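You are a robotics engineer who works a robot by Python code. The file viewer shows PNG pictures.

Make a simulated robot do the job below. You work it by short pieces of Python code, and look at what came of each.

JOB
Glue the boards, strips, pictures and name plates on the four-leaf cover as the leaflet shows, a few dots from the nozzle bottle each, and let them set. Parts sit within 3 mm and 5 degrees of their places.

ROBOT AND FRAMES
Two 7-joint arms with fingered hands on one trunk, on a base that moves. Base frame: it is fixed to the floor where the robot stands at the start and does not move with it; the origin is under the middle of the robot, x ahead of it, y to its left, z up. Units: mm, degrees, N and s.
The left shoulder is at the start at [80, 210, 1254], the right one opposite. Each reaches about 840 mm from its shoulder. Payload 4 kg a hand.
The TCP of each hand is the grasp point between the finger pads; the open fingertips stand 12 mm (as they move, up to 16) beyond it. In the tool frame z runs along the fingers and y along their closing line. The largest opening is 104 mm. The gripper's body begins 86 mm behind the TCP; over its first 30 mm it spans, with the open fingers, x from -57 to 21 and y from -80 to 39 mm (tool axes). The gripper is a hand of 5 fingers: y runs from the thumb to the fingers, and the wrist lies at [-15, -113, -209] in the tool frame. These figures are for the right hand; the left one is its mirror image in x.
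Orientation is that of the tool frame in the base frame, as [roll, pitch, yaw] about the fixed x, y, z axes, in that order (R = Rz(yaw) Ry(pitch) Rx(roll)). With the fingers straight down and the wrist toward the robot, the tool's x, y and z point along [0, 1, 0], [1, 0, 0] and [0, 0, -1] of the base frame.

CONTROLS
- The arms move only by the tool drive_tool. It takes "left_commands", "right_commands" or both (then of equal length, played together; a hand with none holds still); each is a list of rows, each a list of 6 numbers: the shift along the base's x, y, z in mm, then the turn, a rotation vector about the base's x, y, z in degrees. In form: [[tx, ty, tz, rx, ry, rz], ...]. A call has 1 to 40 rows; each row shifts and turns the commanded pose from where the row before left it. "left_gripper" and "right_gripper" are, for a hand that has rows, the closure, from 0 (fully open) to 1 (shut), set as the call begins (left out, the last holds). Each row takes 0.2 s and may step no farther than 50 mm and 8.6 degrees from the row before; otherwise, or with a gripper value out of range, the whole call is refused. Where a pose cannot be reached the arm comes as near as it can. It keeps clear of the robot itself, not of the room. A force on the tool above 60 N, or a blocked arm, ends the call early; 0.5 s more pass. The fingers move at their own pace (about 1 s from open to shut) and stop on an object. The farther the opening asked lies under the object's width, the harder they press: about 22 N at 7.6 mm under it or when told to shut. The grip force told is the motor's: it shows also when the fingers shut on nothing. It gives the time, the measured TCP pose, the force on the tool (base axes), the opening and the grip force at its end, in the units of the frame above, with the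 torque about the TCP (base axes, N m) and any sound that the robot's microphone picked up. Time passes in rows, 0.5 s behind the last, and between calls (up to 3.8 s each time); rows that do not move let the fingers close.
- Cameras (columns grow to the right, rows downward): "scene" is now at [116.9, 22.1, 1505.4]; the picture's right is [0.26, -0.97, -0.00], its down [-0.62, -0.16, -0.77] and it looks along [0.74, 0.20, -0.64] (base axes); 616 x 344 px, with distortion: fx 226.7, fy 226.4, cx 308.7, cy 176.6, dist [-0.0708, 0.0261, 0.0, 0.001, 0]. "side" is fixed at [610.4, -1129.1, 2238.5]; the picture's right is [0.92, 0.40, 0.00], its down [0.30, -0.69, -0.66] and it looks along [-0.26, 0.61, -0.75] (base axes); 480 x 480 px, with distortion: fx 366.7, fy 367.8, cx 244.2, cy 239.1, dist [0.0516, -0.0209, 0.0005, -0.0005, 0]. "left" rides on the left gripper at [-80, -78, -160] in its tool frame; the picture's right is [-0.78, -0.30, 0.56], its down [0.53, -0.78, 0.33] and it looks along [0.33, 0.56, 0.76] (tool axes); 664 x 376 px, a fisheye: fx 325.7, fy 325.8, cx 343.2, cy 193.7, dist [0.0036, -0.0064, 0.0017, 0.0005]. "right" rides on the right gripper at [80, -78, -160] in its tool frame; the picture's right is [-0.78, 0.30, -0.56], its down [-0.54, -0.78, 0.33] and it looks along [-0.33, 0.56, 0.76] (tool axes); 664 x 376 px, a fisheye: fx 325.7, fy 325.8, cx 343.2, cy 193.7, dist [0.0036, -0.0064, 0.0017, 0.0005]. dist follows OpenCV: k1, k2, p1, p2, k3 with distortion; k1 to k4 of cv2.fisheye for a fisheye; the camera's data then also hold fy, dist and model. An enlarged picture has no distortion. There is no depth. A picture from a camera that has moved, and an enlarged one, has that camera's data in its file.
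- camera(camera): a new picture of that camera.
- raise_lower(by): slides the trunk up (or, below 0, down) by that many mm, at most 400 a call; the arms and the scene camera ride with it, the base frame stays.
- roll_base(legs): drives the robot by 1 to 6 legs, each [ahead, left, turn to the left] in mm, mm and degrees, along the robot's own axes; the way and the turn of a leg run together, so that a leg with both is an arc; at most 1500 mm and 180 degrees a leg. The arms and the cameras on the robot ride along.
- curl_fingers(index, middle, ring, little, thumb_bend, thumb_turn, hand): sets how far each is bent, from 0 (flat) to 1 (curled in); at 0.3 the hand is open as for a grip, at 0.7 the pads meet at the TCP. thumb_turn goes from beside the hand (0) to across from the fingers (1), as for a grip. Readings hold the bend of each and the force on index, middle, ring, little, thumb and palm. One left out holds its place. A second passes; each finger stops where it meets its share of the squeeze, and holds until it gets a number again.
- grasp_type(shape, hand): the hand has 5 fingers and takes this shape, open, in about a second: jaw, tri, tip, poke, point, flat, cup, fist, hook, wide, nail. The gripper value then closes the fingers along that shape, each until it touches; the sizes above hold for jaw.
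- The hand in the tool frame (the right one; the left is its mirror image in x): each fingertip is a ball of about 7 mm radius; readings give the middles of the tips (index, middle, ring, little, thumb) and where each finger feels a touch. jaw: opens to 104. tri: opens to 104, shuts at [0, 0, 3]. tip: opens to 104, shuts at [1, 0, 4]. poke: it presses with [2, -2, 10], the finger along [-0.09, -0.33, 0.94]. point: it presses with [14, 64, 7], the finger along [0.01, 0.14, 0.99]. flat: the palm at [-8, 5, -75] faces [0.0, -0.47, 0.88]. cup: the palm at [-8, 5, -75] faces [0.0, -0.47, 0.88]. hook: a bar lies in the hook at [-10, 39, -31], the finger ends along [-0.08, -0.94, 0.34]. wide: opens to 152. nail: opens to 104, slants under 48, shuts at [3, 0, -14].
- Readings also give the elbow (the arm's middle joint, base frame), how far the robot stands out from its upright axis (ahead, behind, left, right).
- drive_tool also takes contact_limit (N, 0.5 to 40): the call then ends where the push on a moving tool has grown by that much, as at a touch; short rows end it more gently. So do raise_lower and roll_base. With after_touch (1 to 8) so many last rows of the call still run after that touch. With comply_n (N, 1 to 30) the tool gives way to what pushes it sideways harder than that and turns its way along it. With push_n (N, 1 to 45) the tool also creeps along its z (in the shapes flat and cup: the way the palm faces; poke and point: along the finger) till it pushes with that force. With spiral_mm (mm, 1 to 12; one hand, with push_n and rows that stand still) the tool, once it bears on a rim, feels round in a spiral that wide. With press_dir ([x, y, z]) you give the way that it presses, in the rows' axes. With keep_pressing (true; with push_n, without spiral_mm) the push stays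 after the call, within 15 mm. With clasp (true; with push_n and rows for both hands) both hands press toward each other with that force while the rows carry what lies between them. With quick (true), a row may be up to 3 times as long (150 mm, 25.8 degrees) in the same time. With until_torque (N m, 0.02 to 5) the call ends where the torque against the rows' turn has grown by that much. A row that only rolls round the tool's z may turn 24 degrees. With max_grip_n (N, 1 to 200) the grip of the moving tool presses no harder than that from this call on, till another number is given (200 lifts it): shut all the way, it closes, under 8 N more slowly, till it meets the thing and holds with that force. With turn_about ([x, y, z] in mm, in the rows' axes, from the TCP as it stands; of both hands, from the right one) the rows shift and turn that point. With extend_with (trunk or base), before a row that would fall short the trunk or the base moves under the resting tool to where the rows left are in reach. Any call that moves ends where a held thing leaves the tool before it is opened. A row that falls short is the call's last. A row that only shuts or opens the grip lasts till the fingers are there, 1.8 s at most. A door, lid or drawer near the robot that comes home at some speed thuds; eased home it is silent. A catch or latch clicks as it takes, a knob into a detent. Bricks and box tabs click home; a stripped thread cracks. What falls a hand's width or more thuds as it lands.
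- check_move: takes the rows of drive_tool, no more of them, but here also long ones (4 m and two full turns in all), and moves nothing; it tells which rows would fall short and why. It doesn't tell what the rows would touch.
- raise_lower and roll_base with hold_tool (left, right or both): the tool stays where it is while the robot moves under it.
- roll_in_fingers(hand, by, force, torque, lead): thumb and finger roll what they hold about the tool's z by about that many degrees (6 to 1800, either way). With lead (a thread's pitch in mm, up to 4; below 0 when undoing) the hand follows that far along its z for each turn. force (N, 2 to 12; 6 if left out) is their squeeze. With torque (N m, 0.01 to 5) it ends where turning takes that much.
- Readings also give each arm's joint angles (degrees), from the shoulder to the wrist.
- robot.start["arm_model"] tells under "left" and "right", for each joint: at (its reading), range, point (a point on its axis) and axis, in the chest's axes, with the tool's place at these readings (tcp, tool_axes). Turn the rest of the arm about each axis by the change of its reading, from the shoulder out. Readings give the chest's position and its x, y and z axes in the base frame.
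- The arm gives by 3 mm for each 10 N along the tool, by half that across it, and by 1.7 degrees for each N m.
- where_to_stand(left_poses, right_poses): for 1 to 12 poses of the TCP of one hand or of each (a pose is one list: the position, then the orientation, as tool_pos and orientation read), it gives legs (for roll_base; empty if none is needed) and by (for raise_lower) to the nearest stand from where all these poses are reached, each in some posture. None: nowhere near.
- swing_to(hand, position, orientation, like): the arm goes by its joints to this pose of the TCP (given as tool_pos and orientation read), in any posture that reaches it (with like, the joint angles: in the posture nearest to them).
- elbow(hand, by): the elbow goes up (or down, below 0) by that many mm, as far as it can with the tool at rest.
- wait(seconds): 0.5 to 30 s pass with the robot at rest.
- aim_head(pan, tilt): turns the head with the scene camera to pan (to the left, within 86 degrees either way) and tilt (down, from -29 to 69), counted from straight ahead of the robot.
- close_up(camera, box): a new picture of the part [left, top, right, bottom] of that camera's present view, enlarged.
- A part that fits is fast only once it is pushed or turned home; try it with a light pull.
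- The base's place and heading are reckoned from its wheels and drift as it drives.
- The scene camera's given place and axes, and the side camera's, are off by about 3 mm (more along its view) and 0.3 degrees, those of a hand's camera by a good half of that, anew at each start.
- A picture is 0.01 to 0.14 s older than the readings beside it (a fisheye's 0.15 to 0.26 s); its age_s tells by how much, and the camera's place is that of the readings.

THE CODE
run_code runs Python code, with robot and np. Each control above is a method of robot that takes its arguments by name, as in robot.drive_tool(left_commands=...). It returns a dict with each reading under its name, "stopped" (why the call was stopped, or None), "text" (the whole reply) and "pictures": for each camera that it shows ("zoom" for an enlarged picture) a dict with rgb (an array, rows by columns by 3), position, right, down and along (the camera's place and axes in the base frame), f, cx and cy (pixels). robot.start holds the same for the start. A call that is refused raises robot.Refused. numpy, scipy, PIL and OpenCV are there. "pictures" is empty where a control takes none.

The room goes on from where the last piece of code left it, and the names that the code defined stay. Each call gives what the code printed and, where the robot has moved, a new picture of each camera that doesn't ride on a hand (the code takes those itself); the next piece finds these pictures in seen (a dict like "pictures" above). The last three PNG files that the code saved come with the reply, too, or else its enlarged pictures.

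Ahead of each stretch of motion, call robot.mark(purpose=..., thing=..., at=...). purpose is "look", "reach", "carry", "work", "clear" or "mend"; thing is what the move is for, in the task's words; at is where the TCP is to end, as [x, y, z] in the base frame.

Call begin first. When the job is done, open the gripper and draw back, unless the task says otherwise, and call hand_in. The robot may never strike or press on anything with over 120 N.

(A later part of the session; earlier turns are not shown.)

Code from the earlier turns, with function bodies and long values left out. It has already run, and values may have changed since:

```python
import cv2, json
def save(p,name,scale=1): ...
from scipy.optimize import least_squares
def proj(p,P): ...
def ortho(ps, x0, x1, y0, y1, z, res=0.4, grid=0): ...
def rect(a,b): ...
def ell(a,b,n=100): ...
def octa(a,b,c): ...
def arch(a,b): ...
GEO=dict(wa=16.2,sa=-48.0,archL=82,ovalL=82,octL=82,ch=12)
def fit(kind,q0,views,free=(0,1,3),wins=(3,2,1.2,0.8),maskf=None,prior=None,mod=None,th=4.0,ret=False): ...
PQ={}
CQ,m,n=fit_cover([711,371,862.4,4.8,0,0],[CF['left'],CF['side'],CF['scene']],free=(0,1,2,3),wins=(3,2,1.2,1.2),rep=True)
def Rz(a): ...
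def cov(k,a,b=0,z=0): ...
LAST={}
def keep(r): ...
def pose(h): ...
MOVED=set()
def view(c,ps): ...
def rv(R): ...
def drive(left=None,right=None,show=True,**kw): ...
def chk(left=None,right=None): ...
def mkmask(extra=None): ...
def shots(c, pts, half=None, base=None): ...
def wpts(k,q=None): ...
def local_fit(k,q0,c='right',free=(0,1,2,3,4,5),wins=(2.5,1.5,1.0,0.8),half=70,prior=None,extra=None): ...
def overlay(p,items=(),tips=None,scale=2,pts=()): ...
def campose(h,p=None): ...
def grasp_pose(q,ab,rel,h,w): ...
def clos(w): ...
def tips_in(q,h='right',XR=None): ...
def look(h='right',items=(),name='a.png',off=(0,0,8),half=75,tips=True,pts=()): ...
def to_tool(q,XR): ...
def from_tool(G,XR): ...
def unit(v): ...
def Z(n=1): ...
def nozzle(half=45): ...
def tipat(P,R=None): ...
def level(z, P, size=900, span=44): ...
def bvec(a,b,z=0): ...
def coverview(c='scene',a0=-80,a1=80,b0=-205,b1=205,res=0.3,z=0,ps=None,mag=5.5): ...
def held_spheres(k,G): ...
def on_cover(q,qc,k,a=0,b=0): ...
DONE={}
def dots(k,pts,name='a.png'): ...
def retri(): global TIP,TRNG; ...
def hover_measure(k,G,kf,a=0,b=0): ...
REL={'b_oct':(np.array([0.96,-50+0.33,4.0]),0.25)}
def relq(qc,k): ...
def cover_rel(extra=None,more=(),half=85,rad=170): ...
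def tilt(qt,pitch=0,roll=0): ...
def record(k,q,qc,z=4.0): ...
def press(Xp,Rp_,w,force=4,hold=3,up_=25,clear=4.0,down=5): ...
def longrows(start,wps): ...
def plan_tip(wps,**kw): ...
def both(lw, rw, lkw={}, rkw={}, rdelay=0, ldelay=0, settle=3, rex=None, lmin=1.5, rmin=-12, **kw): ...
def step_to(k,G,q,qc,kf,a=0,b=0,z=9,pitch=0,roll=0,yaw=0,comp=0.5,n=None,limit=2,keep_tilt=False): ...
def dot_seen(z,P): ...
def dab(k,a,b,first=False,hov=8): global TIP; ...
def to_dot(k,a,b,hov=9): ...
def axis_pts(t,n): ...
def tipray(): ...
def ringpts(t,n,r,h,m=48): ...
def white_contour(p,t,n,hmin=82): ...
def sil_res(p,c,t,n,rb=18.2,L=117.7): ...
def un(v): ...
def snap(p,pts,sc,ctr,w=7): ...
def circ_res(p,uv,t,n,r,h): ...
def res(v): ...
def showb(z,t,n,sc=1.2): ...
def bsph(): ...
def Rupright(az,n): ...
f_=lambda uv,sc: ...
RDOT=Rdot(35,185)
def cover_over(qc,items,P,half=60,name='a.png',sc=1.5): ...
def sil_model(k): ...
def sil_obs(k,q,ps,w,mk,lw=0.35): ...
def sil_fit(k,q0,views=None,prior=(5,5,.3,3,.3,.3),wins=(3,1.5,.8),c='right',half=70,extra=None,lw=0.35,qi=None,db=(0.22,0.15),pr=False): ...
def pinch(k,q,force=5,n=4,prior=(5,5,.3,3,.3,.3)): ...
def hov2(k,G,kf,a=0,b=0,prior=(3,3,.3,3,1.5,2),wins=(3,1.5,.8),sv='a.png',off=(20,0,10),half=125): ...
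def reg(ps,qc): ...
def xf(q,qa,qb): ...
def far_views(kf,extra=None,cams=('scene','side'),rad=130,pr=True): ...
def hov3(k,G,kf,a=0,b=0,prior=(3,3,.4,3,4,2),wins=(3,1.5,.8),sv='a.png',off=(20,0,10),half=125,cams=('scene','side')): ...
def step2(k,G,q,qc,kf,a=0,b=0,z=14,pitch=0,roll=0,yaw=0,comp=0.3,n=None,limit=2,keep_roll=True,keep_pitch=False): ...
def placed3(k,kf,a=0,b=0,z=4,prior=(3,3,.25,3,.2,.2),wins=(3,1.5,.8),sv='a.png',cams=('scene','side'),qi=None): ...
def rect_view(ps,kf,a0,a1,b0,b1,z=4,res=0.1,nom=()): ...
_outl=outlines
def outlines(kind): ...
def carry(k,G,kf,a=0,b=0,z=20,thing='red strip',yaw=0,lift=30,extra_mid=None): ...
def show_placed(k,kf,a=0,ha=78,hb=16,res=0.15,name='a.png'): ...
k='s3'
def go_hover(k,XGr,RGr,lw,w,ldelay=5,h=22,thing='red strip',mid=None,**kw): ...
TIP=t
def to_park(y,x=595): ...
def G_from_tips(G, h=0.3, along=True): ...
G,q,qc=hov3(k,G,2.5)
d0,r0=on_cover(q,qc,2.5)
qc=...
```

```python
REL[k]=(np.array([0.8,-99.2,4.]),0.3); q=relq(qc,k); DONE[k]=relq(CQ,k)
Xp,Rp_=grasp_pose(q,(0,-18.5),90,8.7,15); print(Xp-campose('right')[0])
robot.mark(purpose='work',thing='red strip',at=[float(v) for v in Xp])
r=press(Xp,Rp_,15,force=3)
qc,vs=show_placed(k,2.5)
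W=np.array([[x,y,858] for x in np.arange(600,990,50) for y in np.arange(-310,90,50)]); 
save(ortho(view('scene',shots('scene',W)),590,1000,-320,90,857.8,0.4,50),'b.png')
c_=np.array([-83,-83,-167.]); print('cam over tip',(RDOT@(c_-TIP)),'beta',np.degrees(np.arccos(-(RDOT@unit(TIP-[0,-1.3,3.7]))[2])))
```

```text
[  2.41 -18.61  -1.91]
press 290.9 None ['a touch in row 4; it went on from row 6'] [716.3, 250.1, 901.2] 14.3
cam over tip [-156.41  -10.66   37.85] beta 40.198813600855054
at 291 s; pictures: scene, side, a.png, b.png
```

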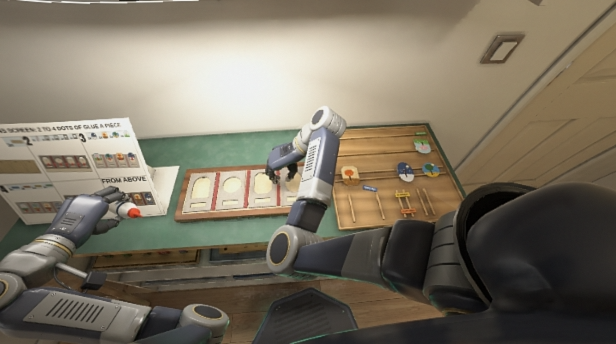

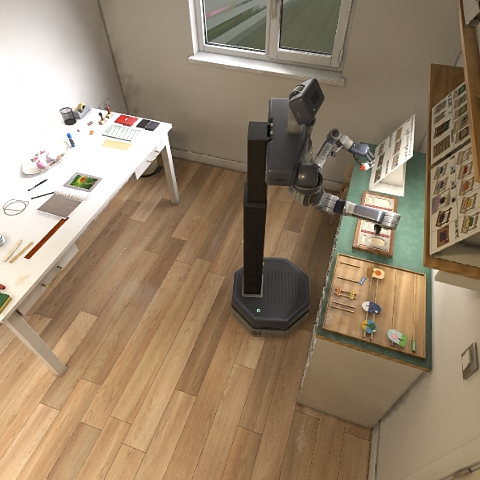

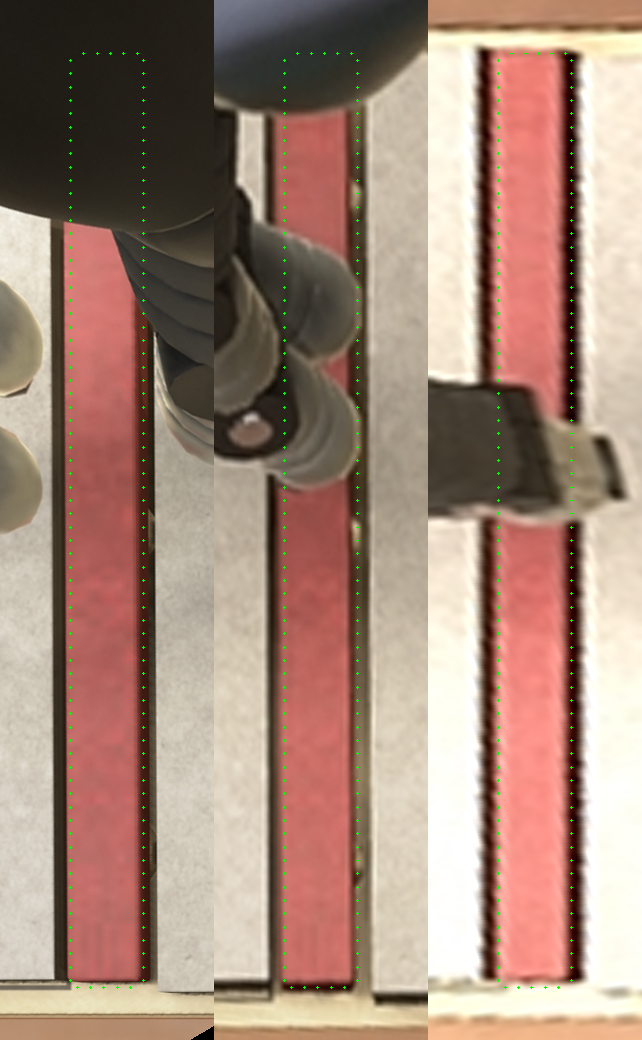

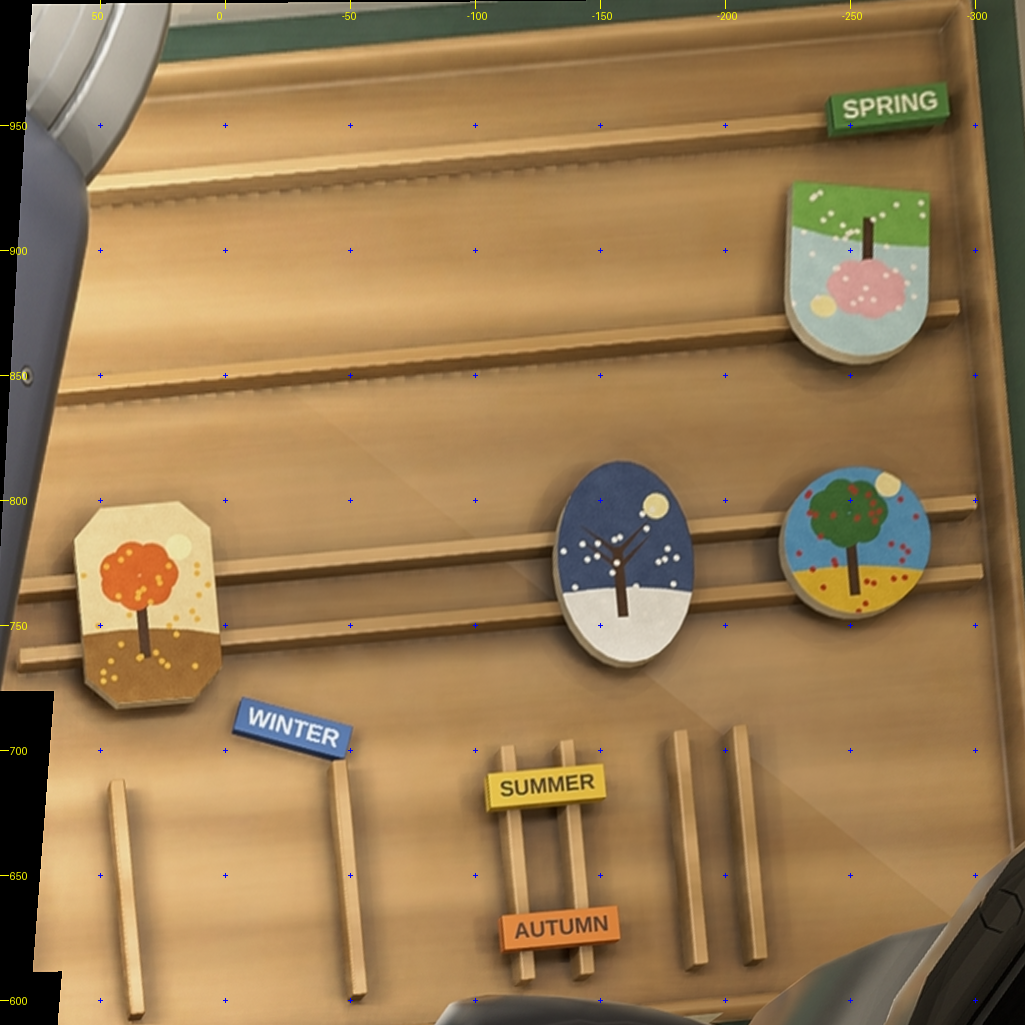

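```python
k='p_oct'; XGr,RGr=grasp_pose(PQ[k],(0,0),0,0,78); NAX=unit(TIP-np.array([0,-1.3,3.7]))
r=go_hover(k,XGr,RGr,to_dot(2,36,10,hov=11),89,ldelay=3,thing='autumn picture')
(q,e,n),ps=local_fit(k,PQ[k],free=(0,1,3),wins=(4,2.5,1.5)); (q,e,n),ps=local_fit(k,q,free=(0,1,2,3),wins=(1.5,1,.8)); print(q,e,n); print(tips_in(q)); look('right',[(k,q,(0,255,0))],'b.png',off=(0,0,25),half=120)
t,z=nozzle(55); print(t,TIP); X,R=campose('left'); P=X+R@t; print((P-cov(2,0,0))@Rz(CQ[3])); save(level(z,P,span=70),'a.png')
```

```text
L 21 {'bench': (29, 12, 19), 'cover': (5, 12, 19)}
R 20 {'tray': (13, 15, 2)}
t=296.0 stop=None
 l [792.2, 332.7, 931.5] [-118.6, -68.1, -27.2] F[-0.7, -0.2, -1.2] w=29.5 gf=12.9 ff=[6.4, 5.9, 0.0, 0.1, 12.4, 0.0] q=[-57, 15, 27, 84, -23, -29, -83]
 r [758.3, 31.0, 882.4] [179.3, 0.0, 94.8] F[0.8, -0.3, 0.4] w=88.1 gf=0.1 ff=[0.0, 0.0, 0.0, 0.1, 0.0, 0.1] q=[-53, 46, 102, 110, -17, -69, -49]
 left_mean force: [-0.06, 0.06, -0.91] | left_touch: [[-9.8, 17.7, 3.0], [7.0, 15.2, 5.8], -, -, [-0.4, -20.8, 3.3]] | right_mean force: [-0.1, -0.15, -0.06] | left joints allow a turn about the tool's z of: [30.0, -20.0] | right joints allow a turn about the tool's z of: [200.0, -70.0]
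[759.09  29.74 859.81   5.13  -0.01  -0.  ] 0.04 94
[[ 51.51   9.81  20.1 ]
 [ 51.61  -7.59  19.29]
 [-51.25   0.73  19.17]]
[-67.67   0.92 -30.12] [-68.37   0.01 -29.5 ]
[36.44  6.55 11.4 ]
at 296 s; pictures: scene, side, b.png, a.png
```

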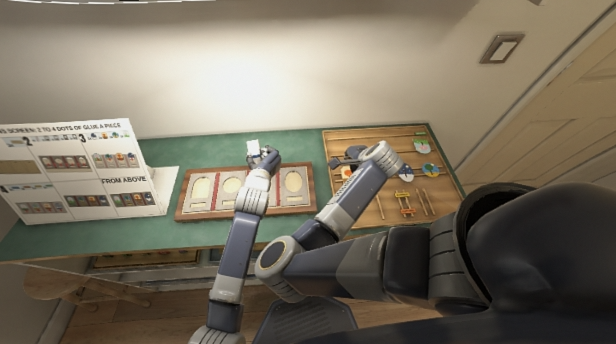

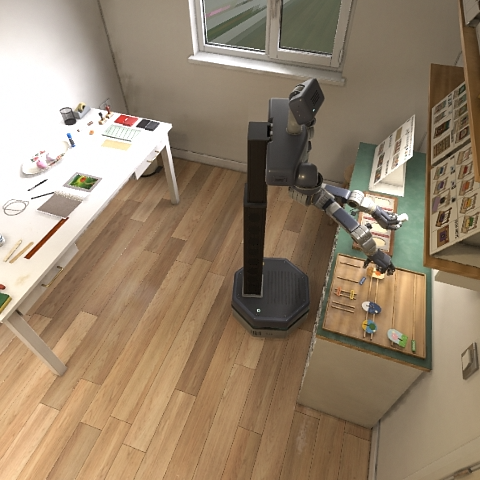

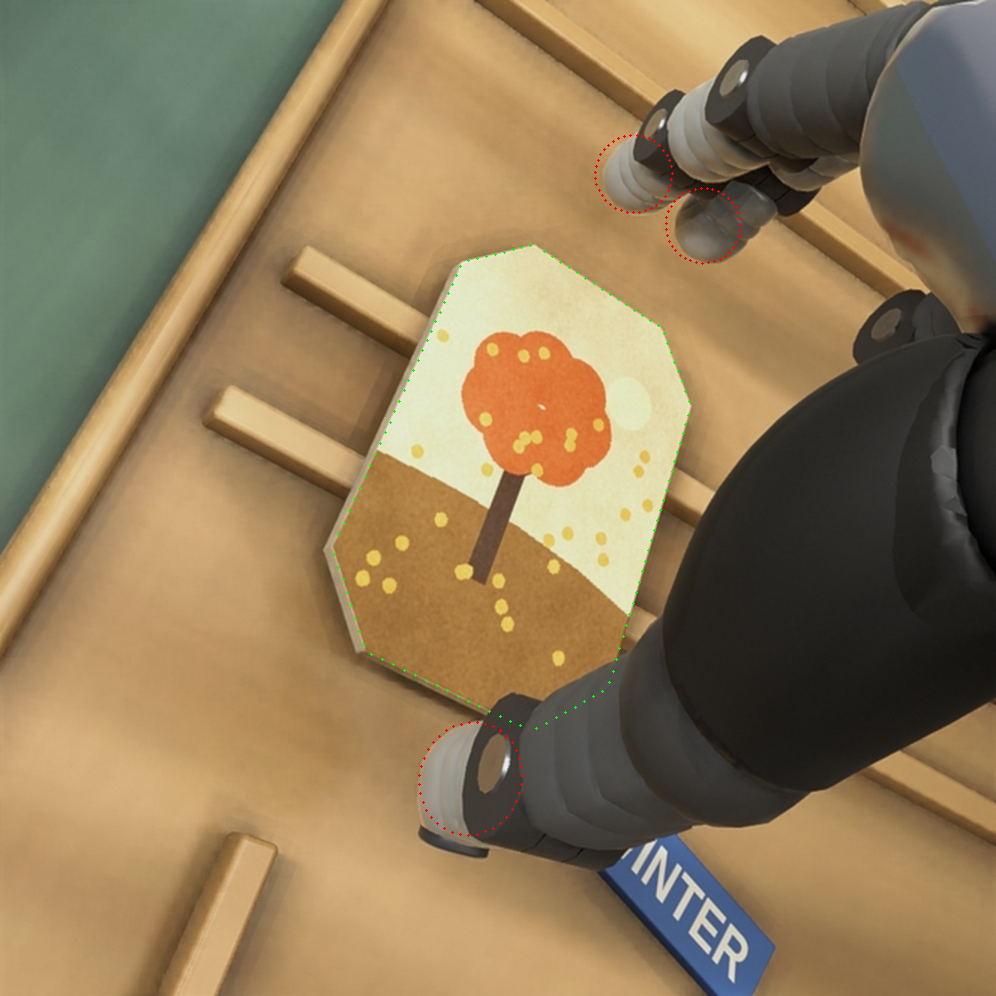

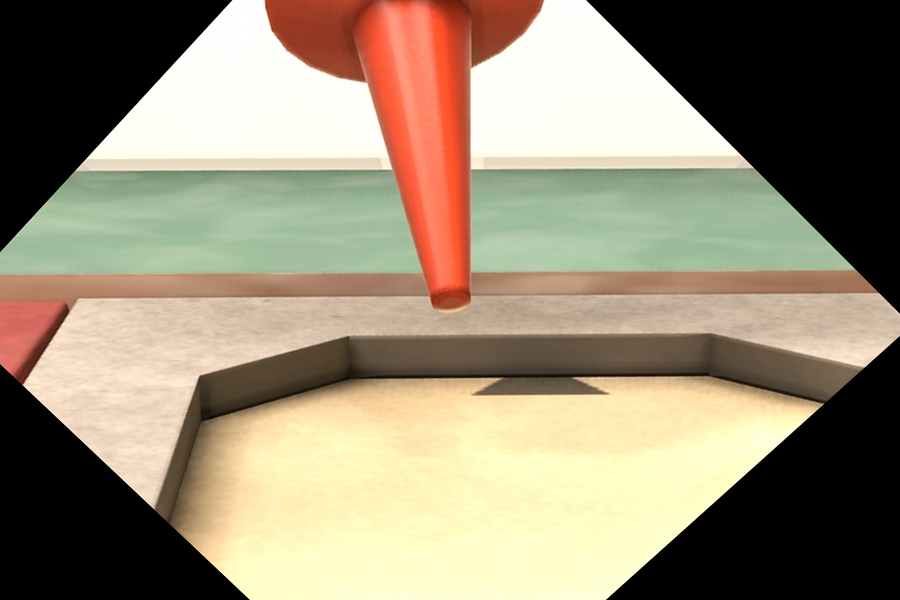

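```python
TIP=t; c=chk(left=np.array([np.r_[bvec(0,-20,-9),0,0,0],np.r_[bvec(-38,10,0),0,0,0]])); print(c[:30]); assert c.startswith('every')
robot.mark(purpose='work',thing='glue dots for the autumn picture',at=[float(v) for v in tipat(cov(2,0,0,2))])
dots(2,[(36,10),(36,-12),(-2,-1)])
(q,e,n),ps=local_fit(k,q,free=(0,1,2,3),wins=(3,1.5,1,.8)); print(q,e,n); qa=q.copy(); qa[2]=(q[2]+857.8)/2; (qa,e,n),ps=local_fit(k,qa,free=(0,1,3),wins=(2,1.5,1))
XGr,RGr=grasp_pose(qa,(0,0),0,0.8,78); X,R=campose('right'); print(XGr-X,rv(RGr@R.T))
robot.mark(purpose='reach',thing='autumn picture',at=[float(v) for v in XGr])
r=both(to_park(590,545),[(XGr+[0,0,8],RGr),(XGr,RGr)],rkw=dict(v=5,v0=4,v1=3,blend=4),rdelay=4)
(q,e,n),ps=local_fit(k,q,free=(0,1,2,3),wins=(3,1.5,1,.8)); print(q,e,n); print(tips_in(q)); look('right',[(k,q,(0,255,0))],'b.png',off=(0,0,5),half=120); save(coverview('scene',-40,80,-110,10,0.2),'c.png'); retri()
```

```text
every row is in reach
left fin
dot 2 36 10 tip [39.04 11.1   1.51] score 0.02 (before 0.01) False t=297.1 [-0.05, -0.28, -0.77] TIP [-67.68   0.96 -30.15]
dot 2 36 10 tip [39.91 11.23  0.98] score 0.34 (before 0.01) True t=298.0 [-0.29, -0.32, -0.58] TIP [-67.68   0.96 -30.15]
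dot 2 36 -12 tip [ 38.26 -10.56   0.04] score 0.29 (before 0.01) True t=300.3 [0.11, -0.24, -0.41] TIP [-68.12   0.2  -29.64]
dot 2 -2 -1 tip [ 0.68 -2.69  0.76] score 0.20 (before 0.01) True t=302.7 [0.04, -0.15, -0.7] TIP [-68.08   0.28 -29.69]
[759.06  29.71 859.79   5.15  -0.01  -0.  ] 0.06 94
[  0.8   -0.98 -19.64] [-0.01 -0.36  0.29]
L 19 {}
R 11 {'bench': (9, 2, 2), 'tray': (-8, 2, 2)}
t=307.2 stop=None
 l [571.2, 661.5, 993.0] [147.4, -14.1, 83.8] F[-0.1, 0.4, -0.6] w=29.3 gf=12.7 ff=[6.6, 4.4, 0.0, 0.0, 11.9, 0.0] q=[-5, 24, 63, 104, 48, -95, -82]
 r [759.8, 29.7, 863.1] [178.8, 0.0, 95.3] F[0.1, 0.2, -0.2] w=88.1 gf=0.1 ff=[0.0, 0.0, 0.0, 0.1, 0.0, 0.0] q=[-53, 44, 105, 108, -14, -66, -50]
 left_mean force: [0.06, 0.03, -1.08] | left_touch: [[-9.6, 18.7, 4.0], [8.7, 16.4, 5.9], -, -, [-0.2, -19.8, 3.6]] | right_mean force: [0.06, -0.07, 0.17] | left joints allow a turn about the tool's z of: [190.0, -40.0] | right joints allow a turn about the tool's z of: [50.0, -80.0]
[758.86  28.81 859.34   5.27  -0.01  -0.  ] 0.05 84
[[ 52.14   8.63   2.34]
 [ 52.36  -8.78   1.58]
 [-50.55  -1.08   0.84]]
retri [-67.52  -0.46 -32.22] 147.88137573213314 [0.2, 0.2] was [-68.08   0.28 -29.69] 150.37361907788673
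at 307 s; pictures: scene, side, a.png, b.png, c.png
```

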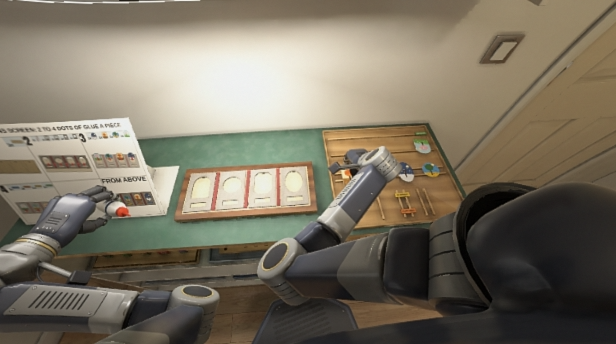

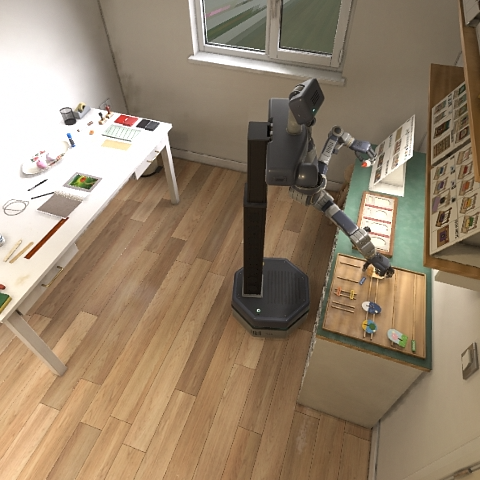

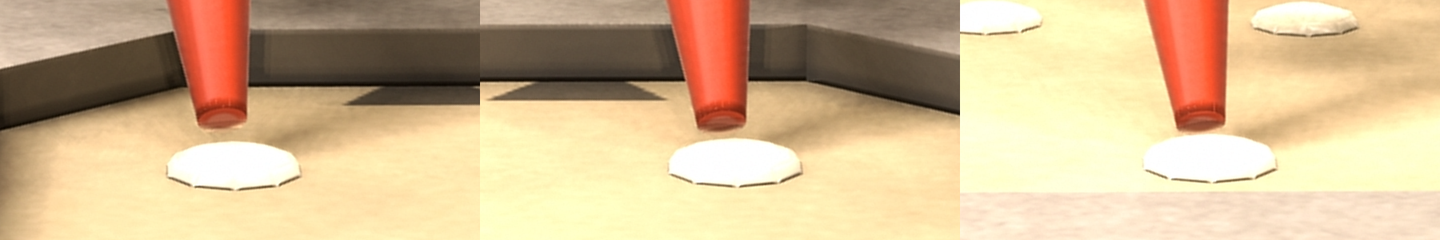

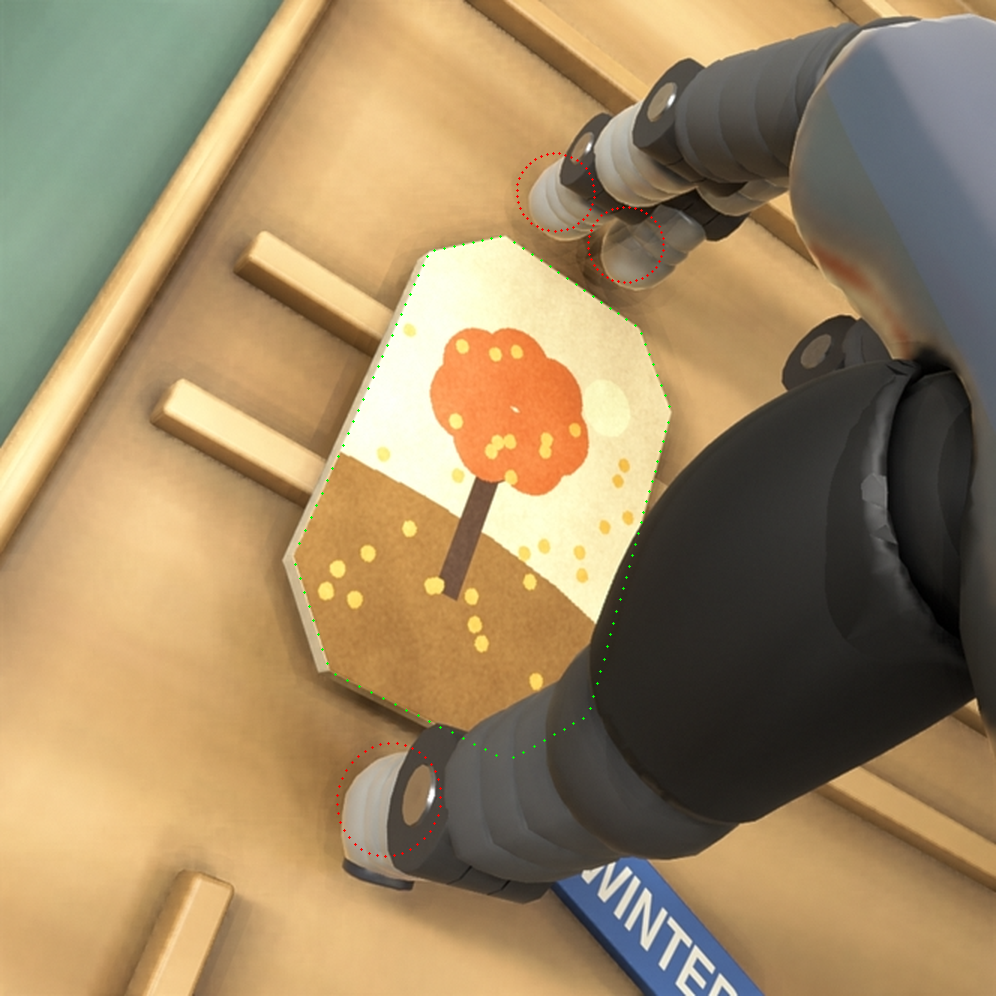

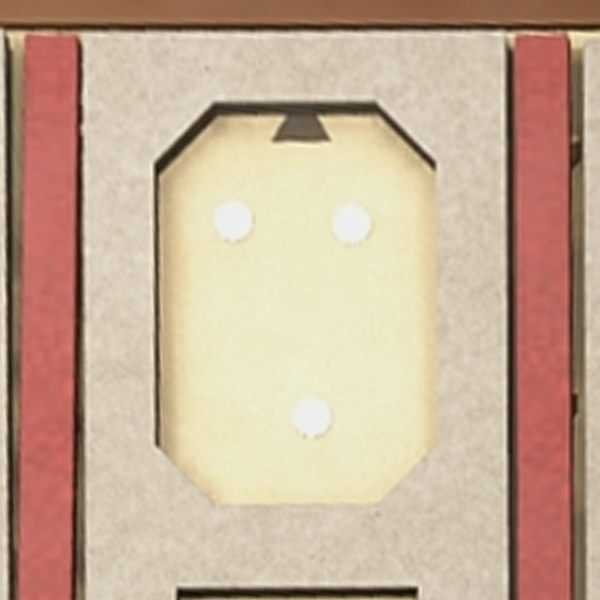

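```python
def pinch2(k,q,force=5,dz=0,n=4,wins=(4,2.5,1.5,1,.8)):
    rows=Z(n); rows[0,2]=dz; r=drive(right=rows,right_gripper=1.0,max_grip_n=force,show=False); print('grip',r['clock'],r['right_grip_width'],r['right_finger forces'],r.get('right_touch'),r['right_mean force'])
    XR=campose('right'); (q2,e,n),ps=local_fit(k,q,free=(0,1,3),wins=wins[:3]); (q2,e,n),ps=local_fit(k,q2,wins=wins[2:],prior=(5,5,3,3,1.5,1.5)); print(k,'gripped',q2,e,n); print(tips_in(q2)); MOVED.add(k); return to_tool(q2,XR),q2
G,q=pinch2(k,q,force=5,dz=-0.9); look('right',[(k,q,(0,255,0))],'b.png',off=(0,0,5),half=120,tips=False)
```

```text
grip 308.9 73.8 [1.5, 2.8, 0.0, 0.1, 4.6, 0.0] [[9.4, 39.7, 5.9], [-8.2, 39.6, 6.6], None, None, [-0.3, -37.7, 4.9]] [-0.09, -0.11, 1.01]
p_oct gripped [758.82  29.03 860.05   4.86   0.48  -0.25] 0.03 67
[[ 44.74   8.28   0.6 ]
 [ 44.95  -9.82   1.17]
 [-43.62  -1.13   0.14]]
at 309 s; pictures: scene, side, b.png
```

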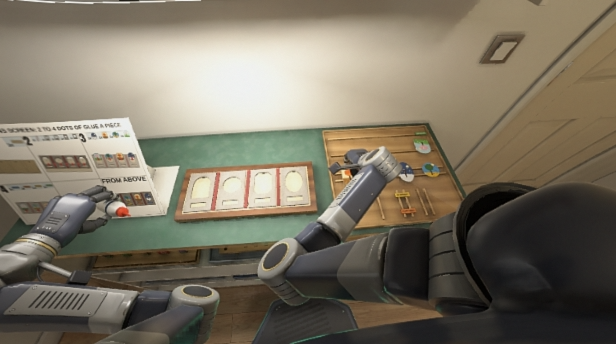

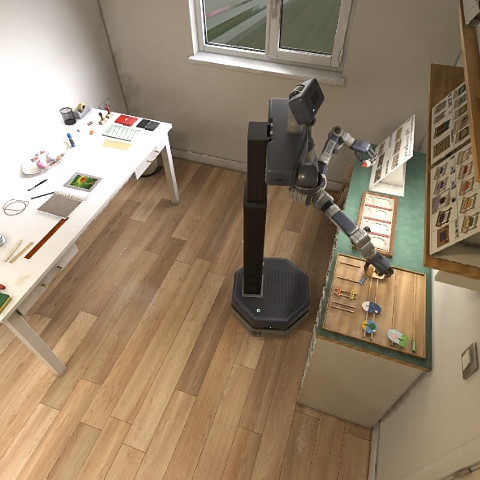

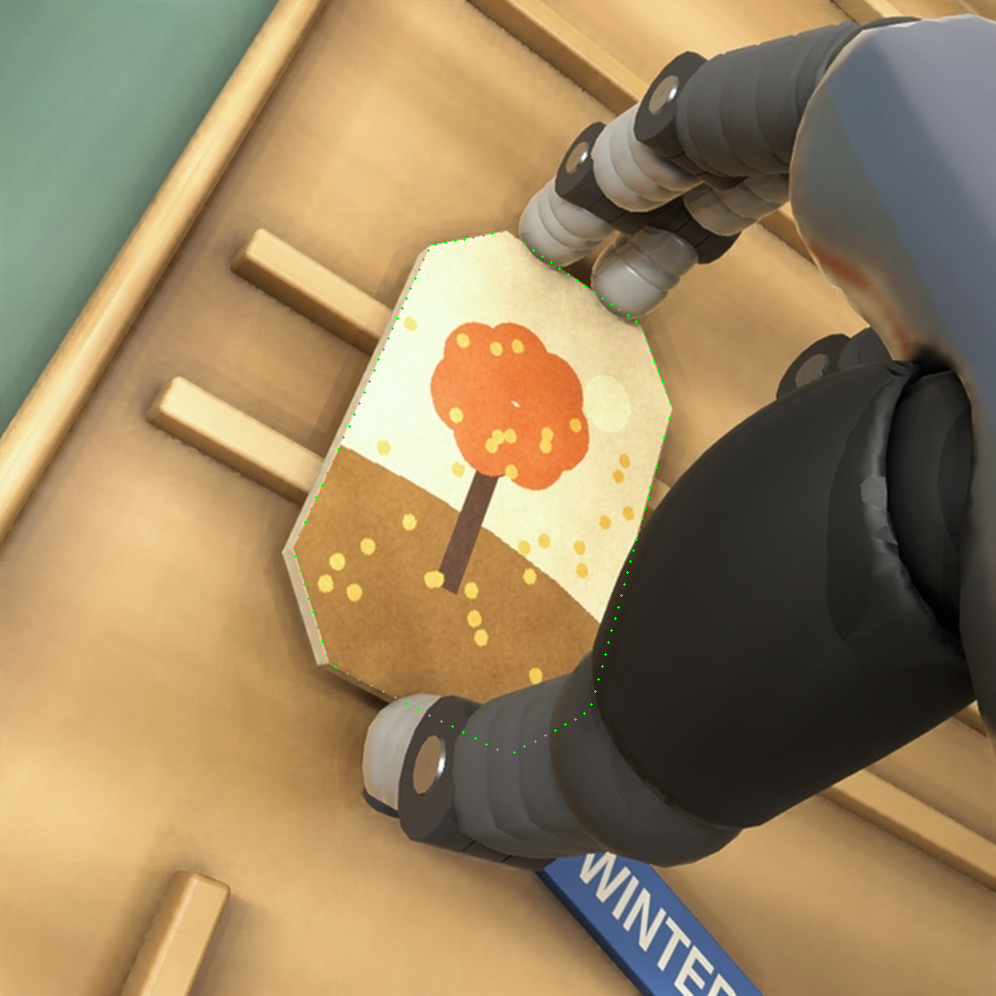

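```python
def size_report(k,q0,c):
    ps=view(c,shots(c,wpts(k,q0)[::3],70 if c=='right' else None)); qq,ob,rr_,I_,P_,N_=fit(k,q0,[ps],free=(0,1,3),wins=(3,2,1.2,1.0),maskf=mkmask(),ret=True)
    o=np.array([x[5] for x in ob]); A=np.c_[N_[:,0],N_[:,1],N_[:,1]*P_[:,0]-N_[:,0]*P_[:,1],N_[:,0]*P_[:,0]/39,N_[:,1]*P_[:,1]/27]
    s=least_squares(lambda v:np.r_[A@v-o,v*.05],np.zeros(5),loss='cauchy',f_scale=.15); return len(o),(2*s.x[3:]).round(2)
for kk in('p_oct','p_oval','p_round'):
    for c in('scene','side'):
        try: print(kk,c,size_report(kk,PQ[kk],c))
        except Exception as e: print(kk,c,'none')
qq=q.copy(); qq[2]=858.5; qq[4:]=0; print('right',size_report(k,qq,'right')); print(GEO)
print([ (keep(robot.camera(camera='right')).get('right_touch')) for i in range(3)], campose('right')[0],pose('right')[0])
```

```text
p_oct scene none
p_oct side (38, array([-1.69,  0.43]))
p_oval scene (37, array([-0.11, -0.14]))
p_oval side (79, array([0.52, 0.35]))
p_round scene (80, array([0.71, 0.45]))
p_round side (72, array([0.6 , 0.59]))
right (67, array([0.37, 0.68]))
{'wa': 16.0, 'sa': -48.0, 'archL': 80, 'ovalL': 82, 'octL': 80, 'ch': 12}
[None, None, None] [759.26  27.75 863.91] [759.3  29.2 862.9]
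at 309 s; pictures: 2249_zoom.png, 2250_zoom.png, 2251_zoom.png
```

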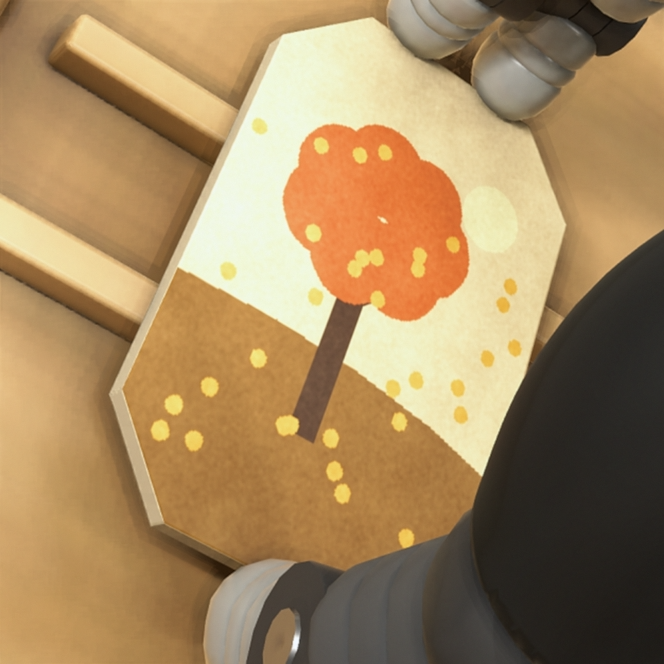

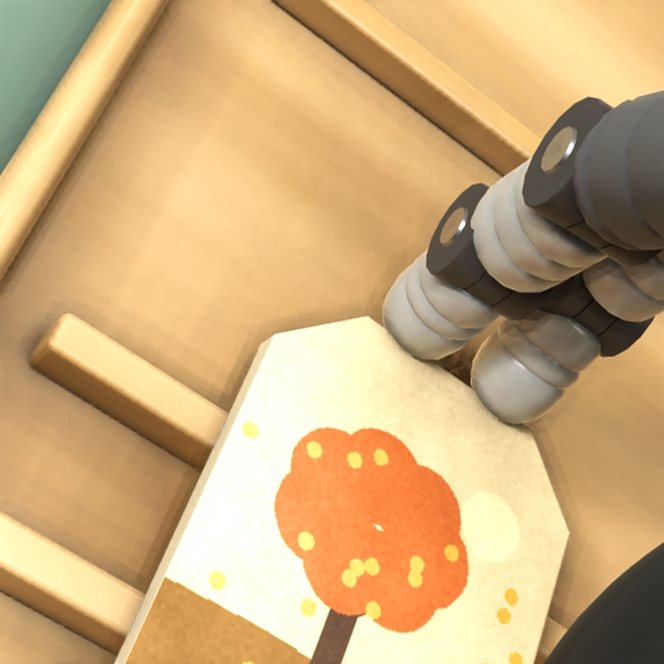

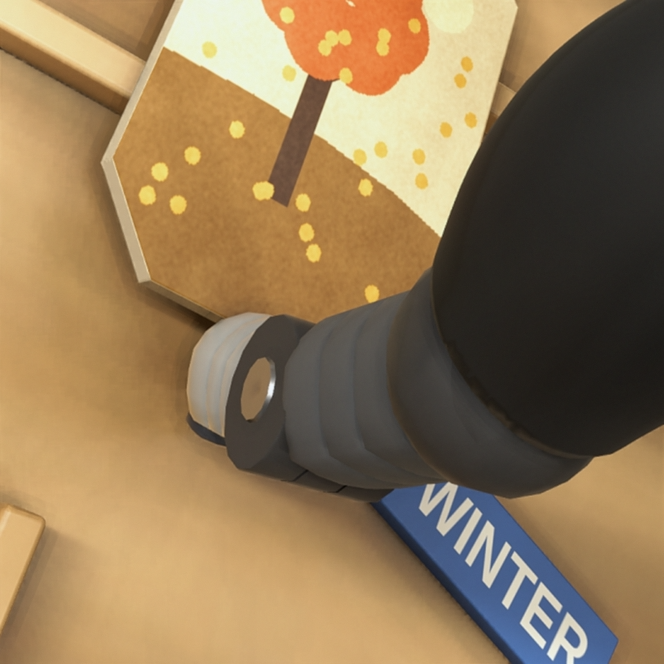

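```python
def outlines(kind):
    g=GEO; m=1.5
    if kind.startswith('s'): return [(rect(140,11),1)]
    if kind.startswith('p_'): return [({'arch':arch(g['archL']-m,56-m),'round':ell(60-m,60-m),'oct':octa(g['octL']-m,56-m,g['ch']-.3*m),'oval':ell(g['ovalL']-m,56-m)}[kind[2:]],1)]
    return _outl(kind)
robot.mark(purpose='reach',thing='autumn picture',at=[float(v) for v in pose('right')[0]-[0,0,1.7]])
r=drive(right=np.array([[0,0,0,0,0,0],[0,0,-1.7,0,0,0]]),right_gripper=clos(80),show=False)
q[2]=858.5; q[4:]=0; G,q=pinch2(k,q,force=5,n=4); print(pose('right')[0]); look('right',[(k,q,(0,255,0))],'b.png',off=(0,0,5),half=120,tips=False)
```

```text
grip 311.7 74.5 [2.8, 3.0, 0.1, 0.0, 5.5, 0.0] [[8.9, 40.0, 4.0], [-8.7, 39.8, 3.8], None, None, [-0.8, -39.0, 3.7]] [-0.19, 0.12, 0.07]
p_oct gripped [758.54  29.52 858.98   4.94   0.38  -0.08] 0.03 70
[[ 45.46   8.66   0.95]
 [ 45.47  -8.64   0.66]
 [-44.67  -1.48  -0.48]]
[758.8  28.7 861.9]
at 312 s; pictures: scene, side, b.png
```

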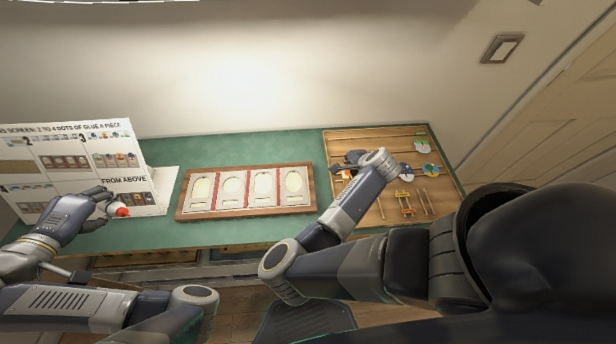

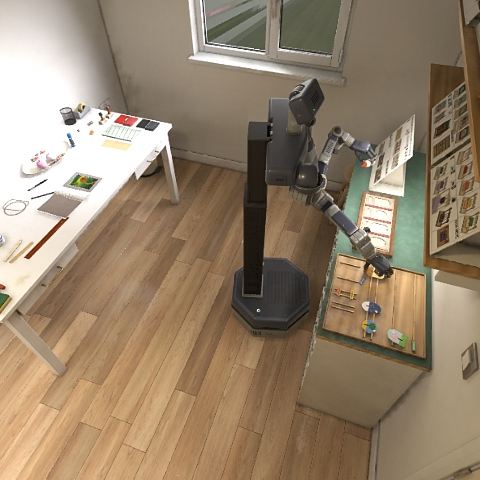

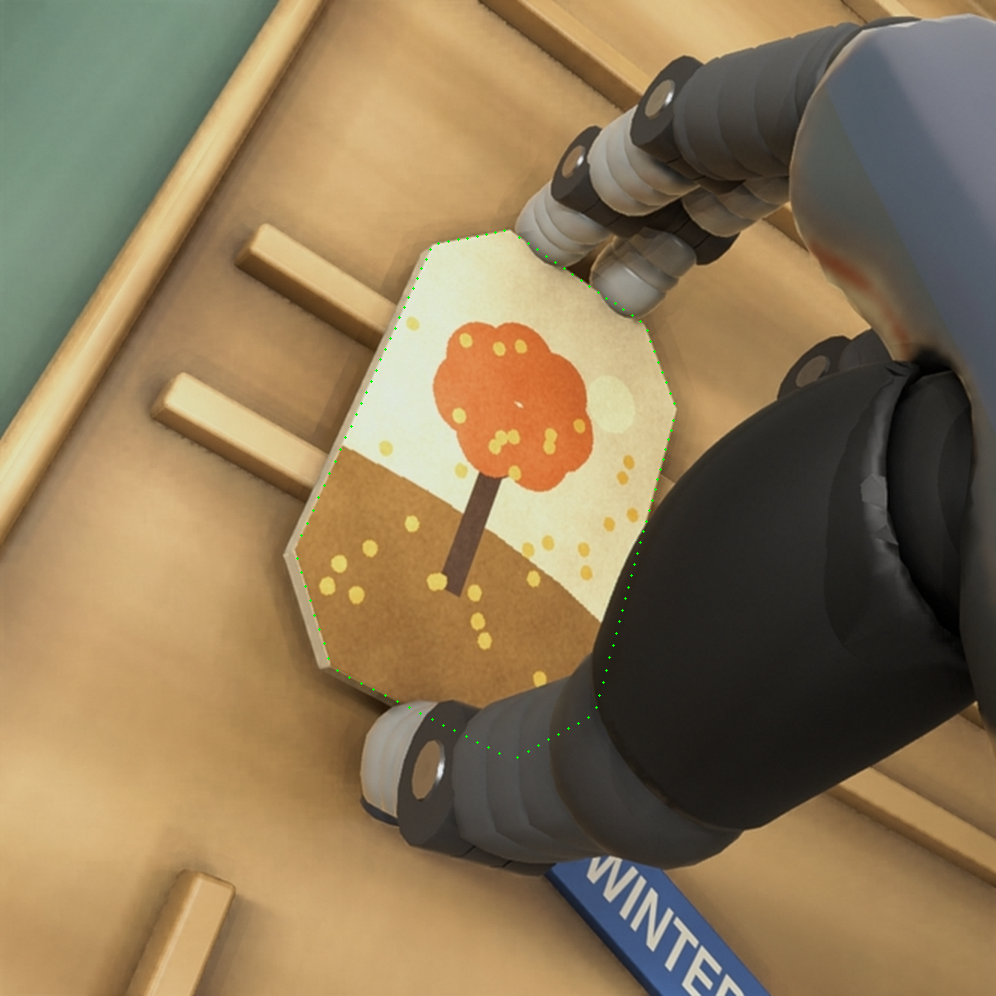

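```python
def win(kb,a=16):
    P,yw=REL[kb]; kf={'b_arch':0,'b_round':1,'b_oct':2,'b_oval':3}[kb]; L=P+Rz(yw)@[a,0,0]; return kf,L[0],L[1]-(1.5-kf)*100,yw
def tiles3(k,qr,vs,sv,S=600):
    ims=[]
    for v_ in vs:
        p=max(v_,key=lambda p:np.mean([(0<u<p['rgb'].shape[1])&(0<w<p['rgb'].shape[0]) for u,w in proj(p,wpts(k,qr))])); uv=proj(p,wpts(k,qr)); sc=float(np.clip(480/np.ptp(uv,axis=0).max(),0.8,3)); im=overlay(p,[(k,qr,(0,255,0))],scale=sc); c=uv.mean(0)*sc
        ims.append(cv2.warpAffine(im,np.float32([[1,0,S/2-c[0]],[0,1,S/2-c[1]]]),(S,S)))
    save(np.hstack(ims),sv)
def hov4(k,G,kf,a,b,yaw=0,prior=(5,5,2,5,3,3),wins=(3,2,1.2,.8),sv='a.png',cams=('scene','side')):
    XR=campose('right'); q0=from_tool(G,XR); hs=held_spheres(k,G); (qc,e,n),ps=cover_rel(hs); print('cover',qc-CQ,e,n)
    vs=[reg(view('right',shots('right',wpts(k,q0)[::3],70)),qc)]+far_views(kf,hs,cams,pr=False); mk=mkmask()
    q1,e1,n1=fit(k,xf(q0,qc,CQ),vs[:1],free=range(6),wins=wins,maskf=mk,prior=prior); print(' one view ',*on_cover(q1,CQ,kf,a,b),e1,n1)
    qr,e,n=fit(k,q1,vs,free=range(6),wins=(1.5,1,.8),maskf=mk,prior=prior); q=xf(qr,CQ,qc); G2=to_tool(q,XR); d0,r0=on_cover(q,qc,kf,a,b)
    print(' all views',d0,r0-[0,0,yaw],e,n,'shift',G2[0]-G[0],'turn',rv(G2[1]@G[1].T),'tips',tips_in(q)[:,2])
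    if sv: tiles3(k,qr,vs,sv)
    return G2,q,qc
kf,wa,wb,wy=win('b_oct'); print(kf,wa,wb,wy)
r=carry(k,G,kf,wa,wb,z=19,thing='autumn picture',yaw=wy); G,q,qc=hov4(k,G,kf,wa,wb,wy)
```

```text
2 16.959847691531753 0.3998129485559403 0.25
14 {'bench': (29, 8, 2), 'cover': (5, 8, 2)}
t=314.6 stop=None
 l [571.6, 661.2, 992.6] [147.5, -14.0, 83.8] F[-0.5, 0.3, -0.9] w=28.0 gf=12.5 ff=[7.1, 4.4, 0.0, 0.0, 12.2, 0.0] q=[-5, 24, 63, 104, 48, -95, -82]
 r [723.9, 317.1, 884.4] [178.4, -0.2, 95.3] F[-0.5, 0.3, 0.8] w=76.1 gf=5.2 ff=[2.6, 2.7, 0.0, 0.0, 5.5, 0.0] q=[-81, 65, 99, 88, -68, -42, 6]
 left_mean force: [-0.04, 0.05, -0.92] | left_touch: [[-9.1, 16.7, 3.9], [6.5, 15.9, 6.0], -, -, [-0.8, -20.0, 2.7]] | right_mean force: [0.34, 0.04, -0.19] | right_touch: [[9.3, 39.2, 5.4], [-8.3, 38.6, 5.1], -, -, [-0.1, -39.7, 3.1]] | right joints allow a turn about the tool's z of: [130.0, -200.0]
cover [ 0.42 -1.7  -0.48 -0.05 -0.07  0.07] 0.051 (0, 693)
 one view  [-0.96  1.25 19.58] [-0.39 -0.05 -0.42] 0.02 70
 all views [-0.69  1.05 19.04] [-0.6  -0.35 -0.57] 0.03 88 shift [0.1  0.01 0.81] turn [-0.32 -0.8   0.44] tips [1.63 1.18 0.56]
at 315 s; pictures: scene, side, a.png
```

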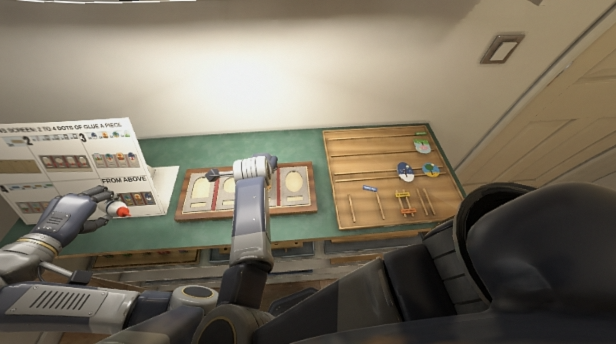

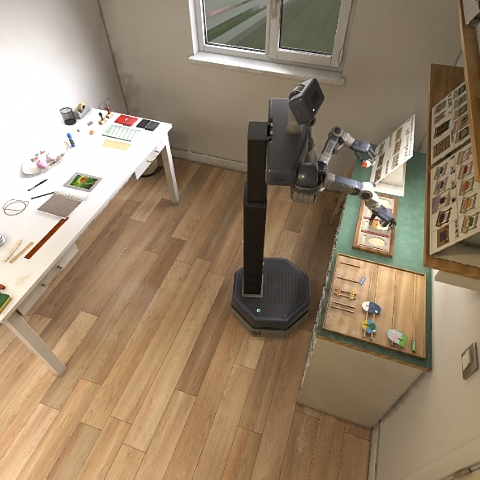

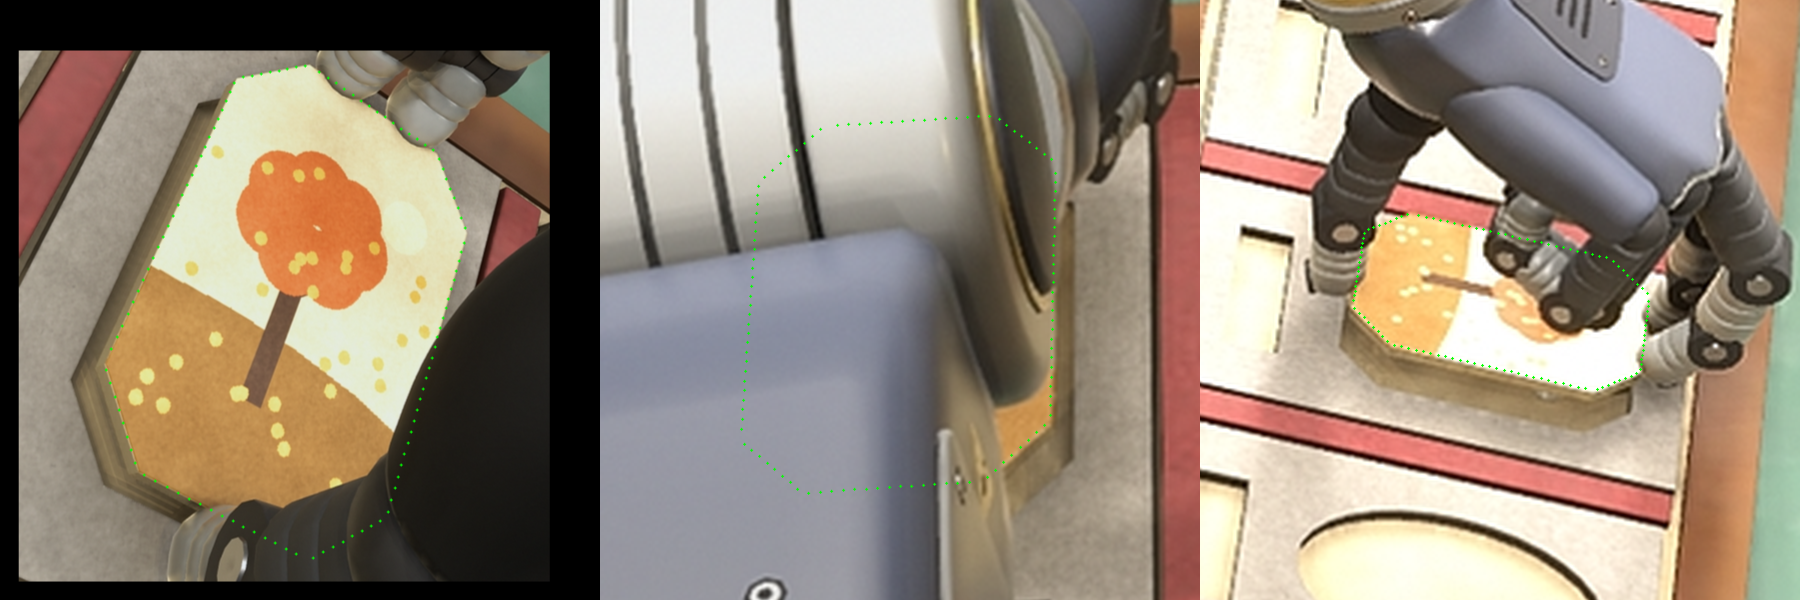

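```python
step2(k,G,q,qc,kf,wa,wb,z=13.6,yaw=wy,keep_pitch=True); G,q,qc=hov4(k,G,kf,wa,wb,wy)
```

```text
cmd [ 0.61 -0.74 -5.44] [-0.    0.    0.57] got [ 1.11 -0.93 -4.55] [-0.1   0.05  0.61] F [-0.21, -0.16, 1.02] [[9.1, 39.5, 5.0], [-7.3, 38.6, 5.4], None, None, [0.9, -41.0, 4.7]] t=316.0
cover [-0.08 -2.93  1.45 -0.02 -0.13  0.01] 0.053 (0, 670)
 one view  [ 0.75  1.27 12.53] [-0.53 -0.24  0.13] 0.01 70
 all views [ 0.87  1.17 12.22] [-0.43 -0.56 -0.06] 0.04 107 shift [-0.   -0.04  0.27] turn [-0.33  0.2   0.08] tips [1.6  1.22 0.72]
at 316 s; pictures: scene, side, a.png
```

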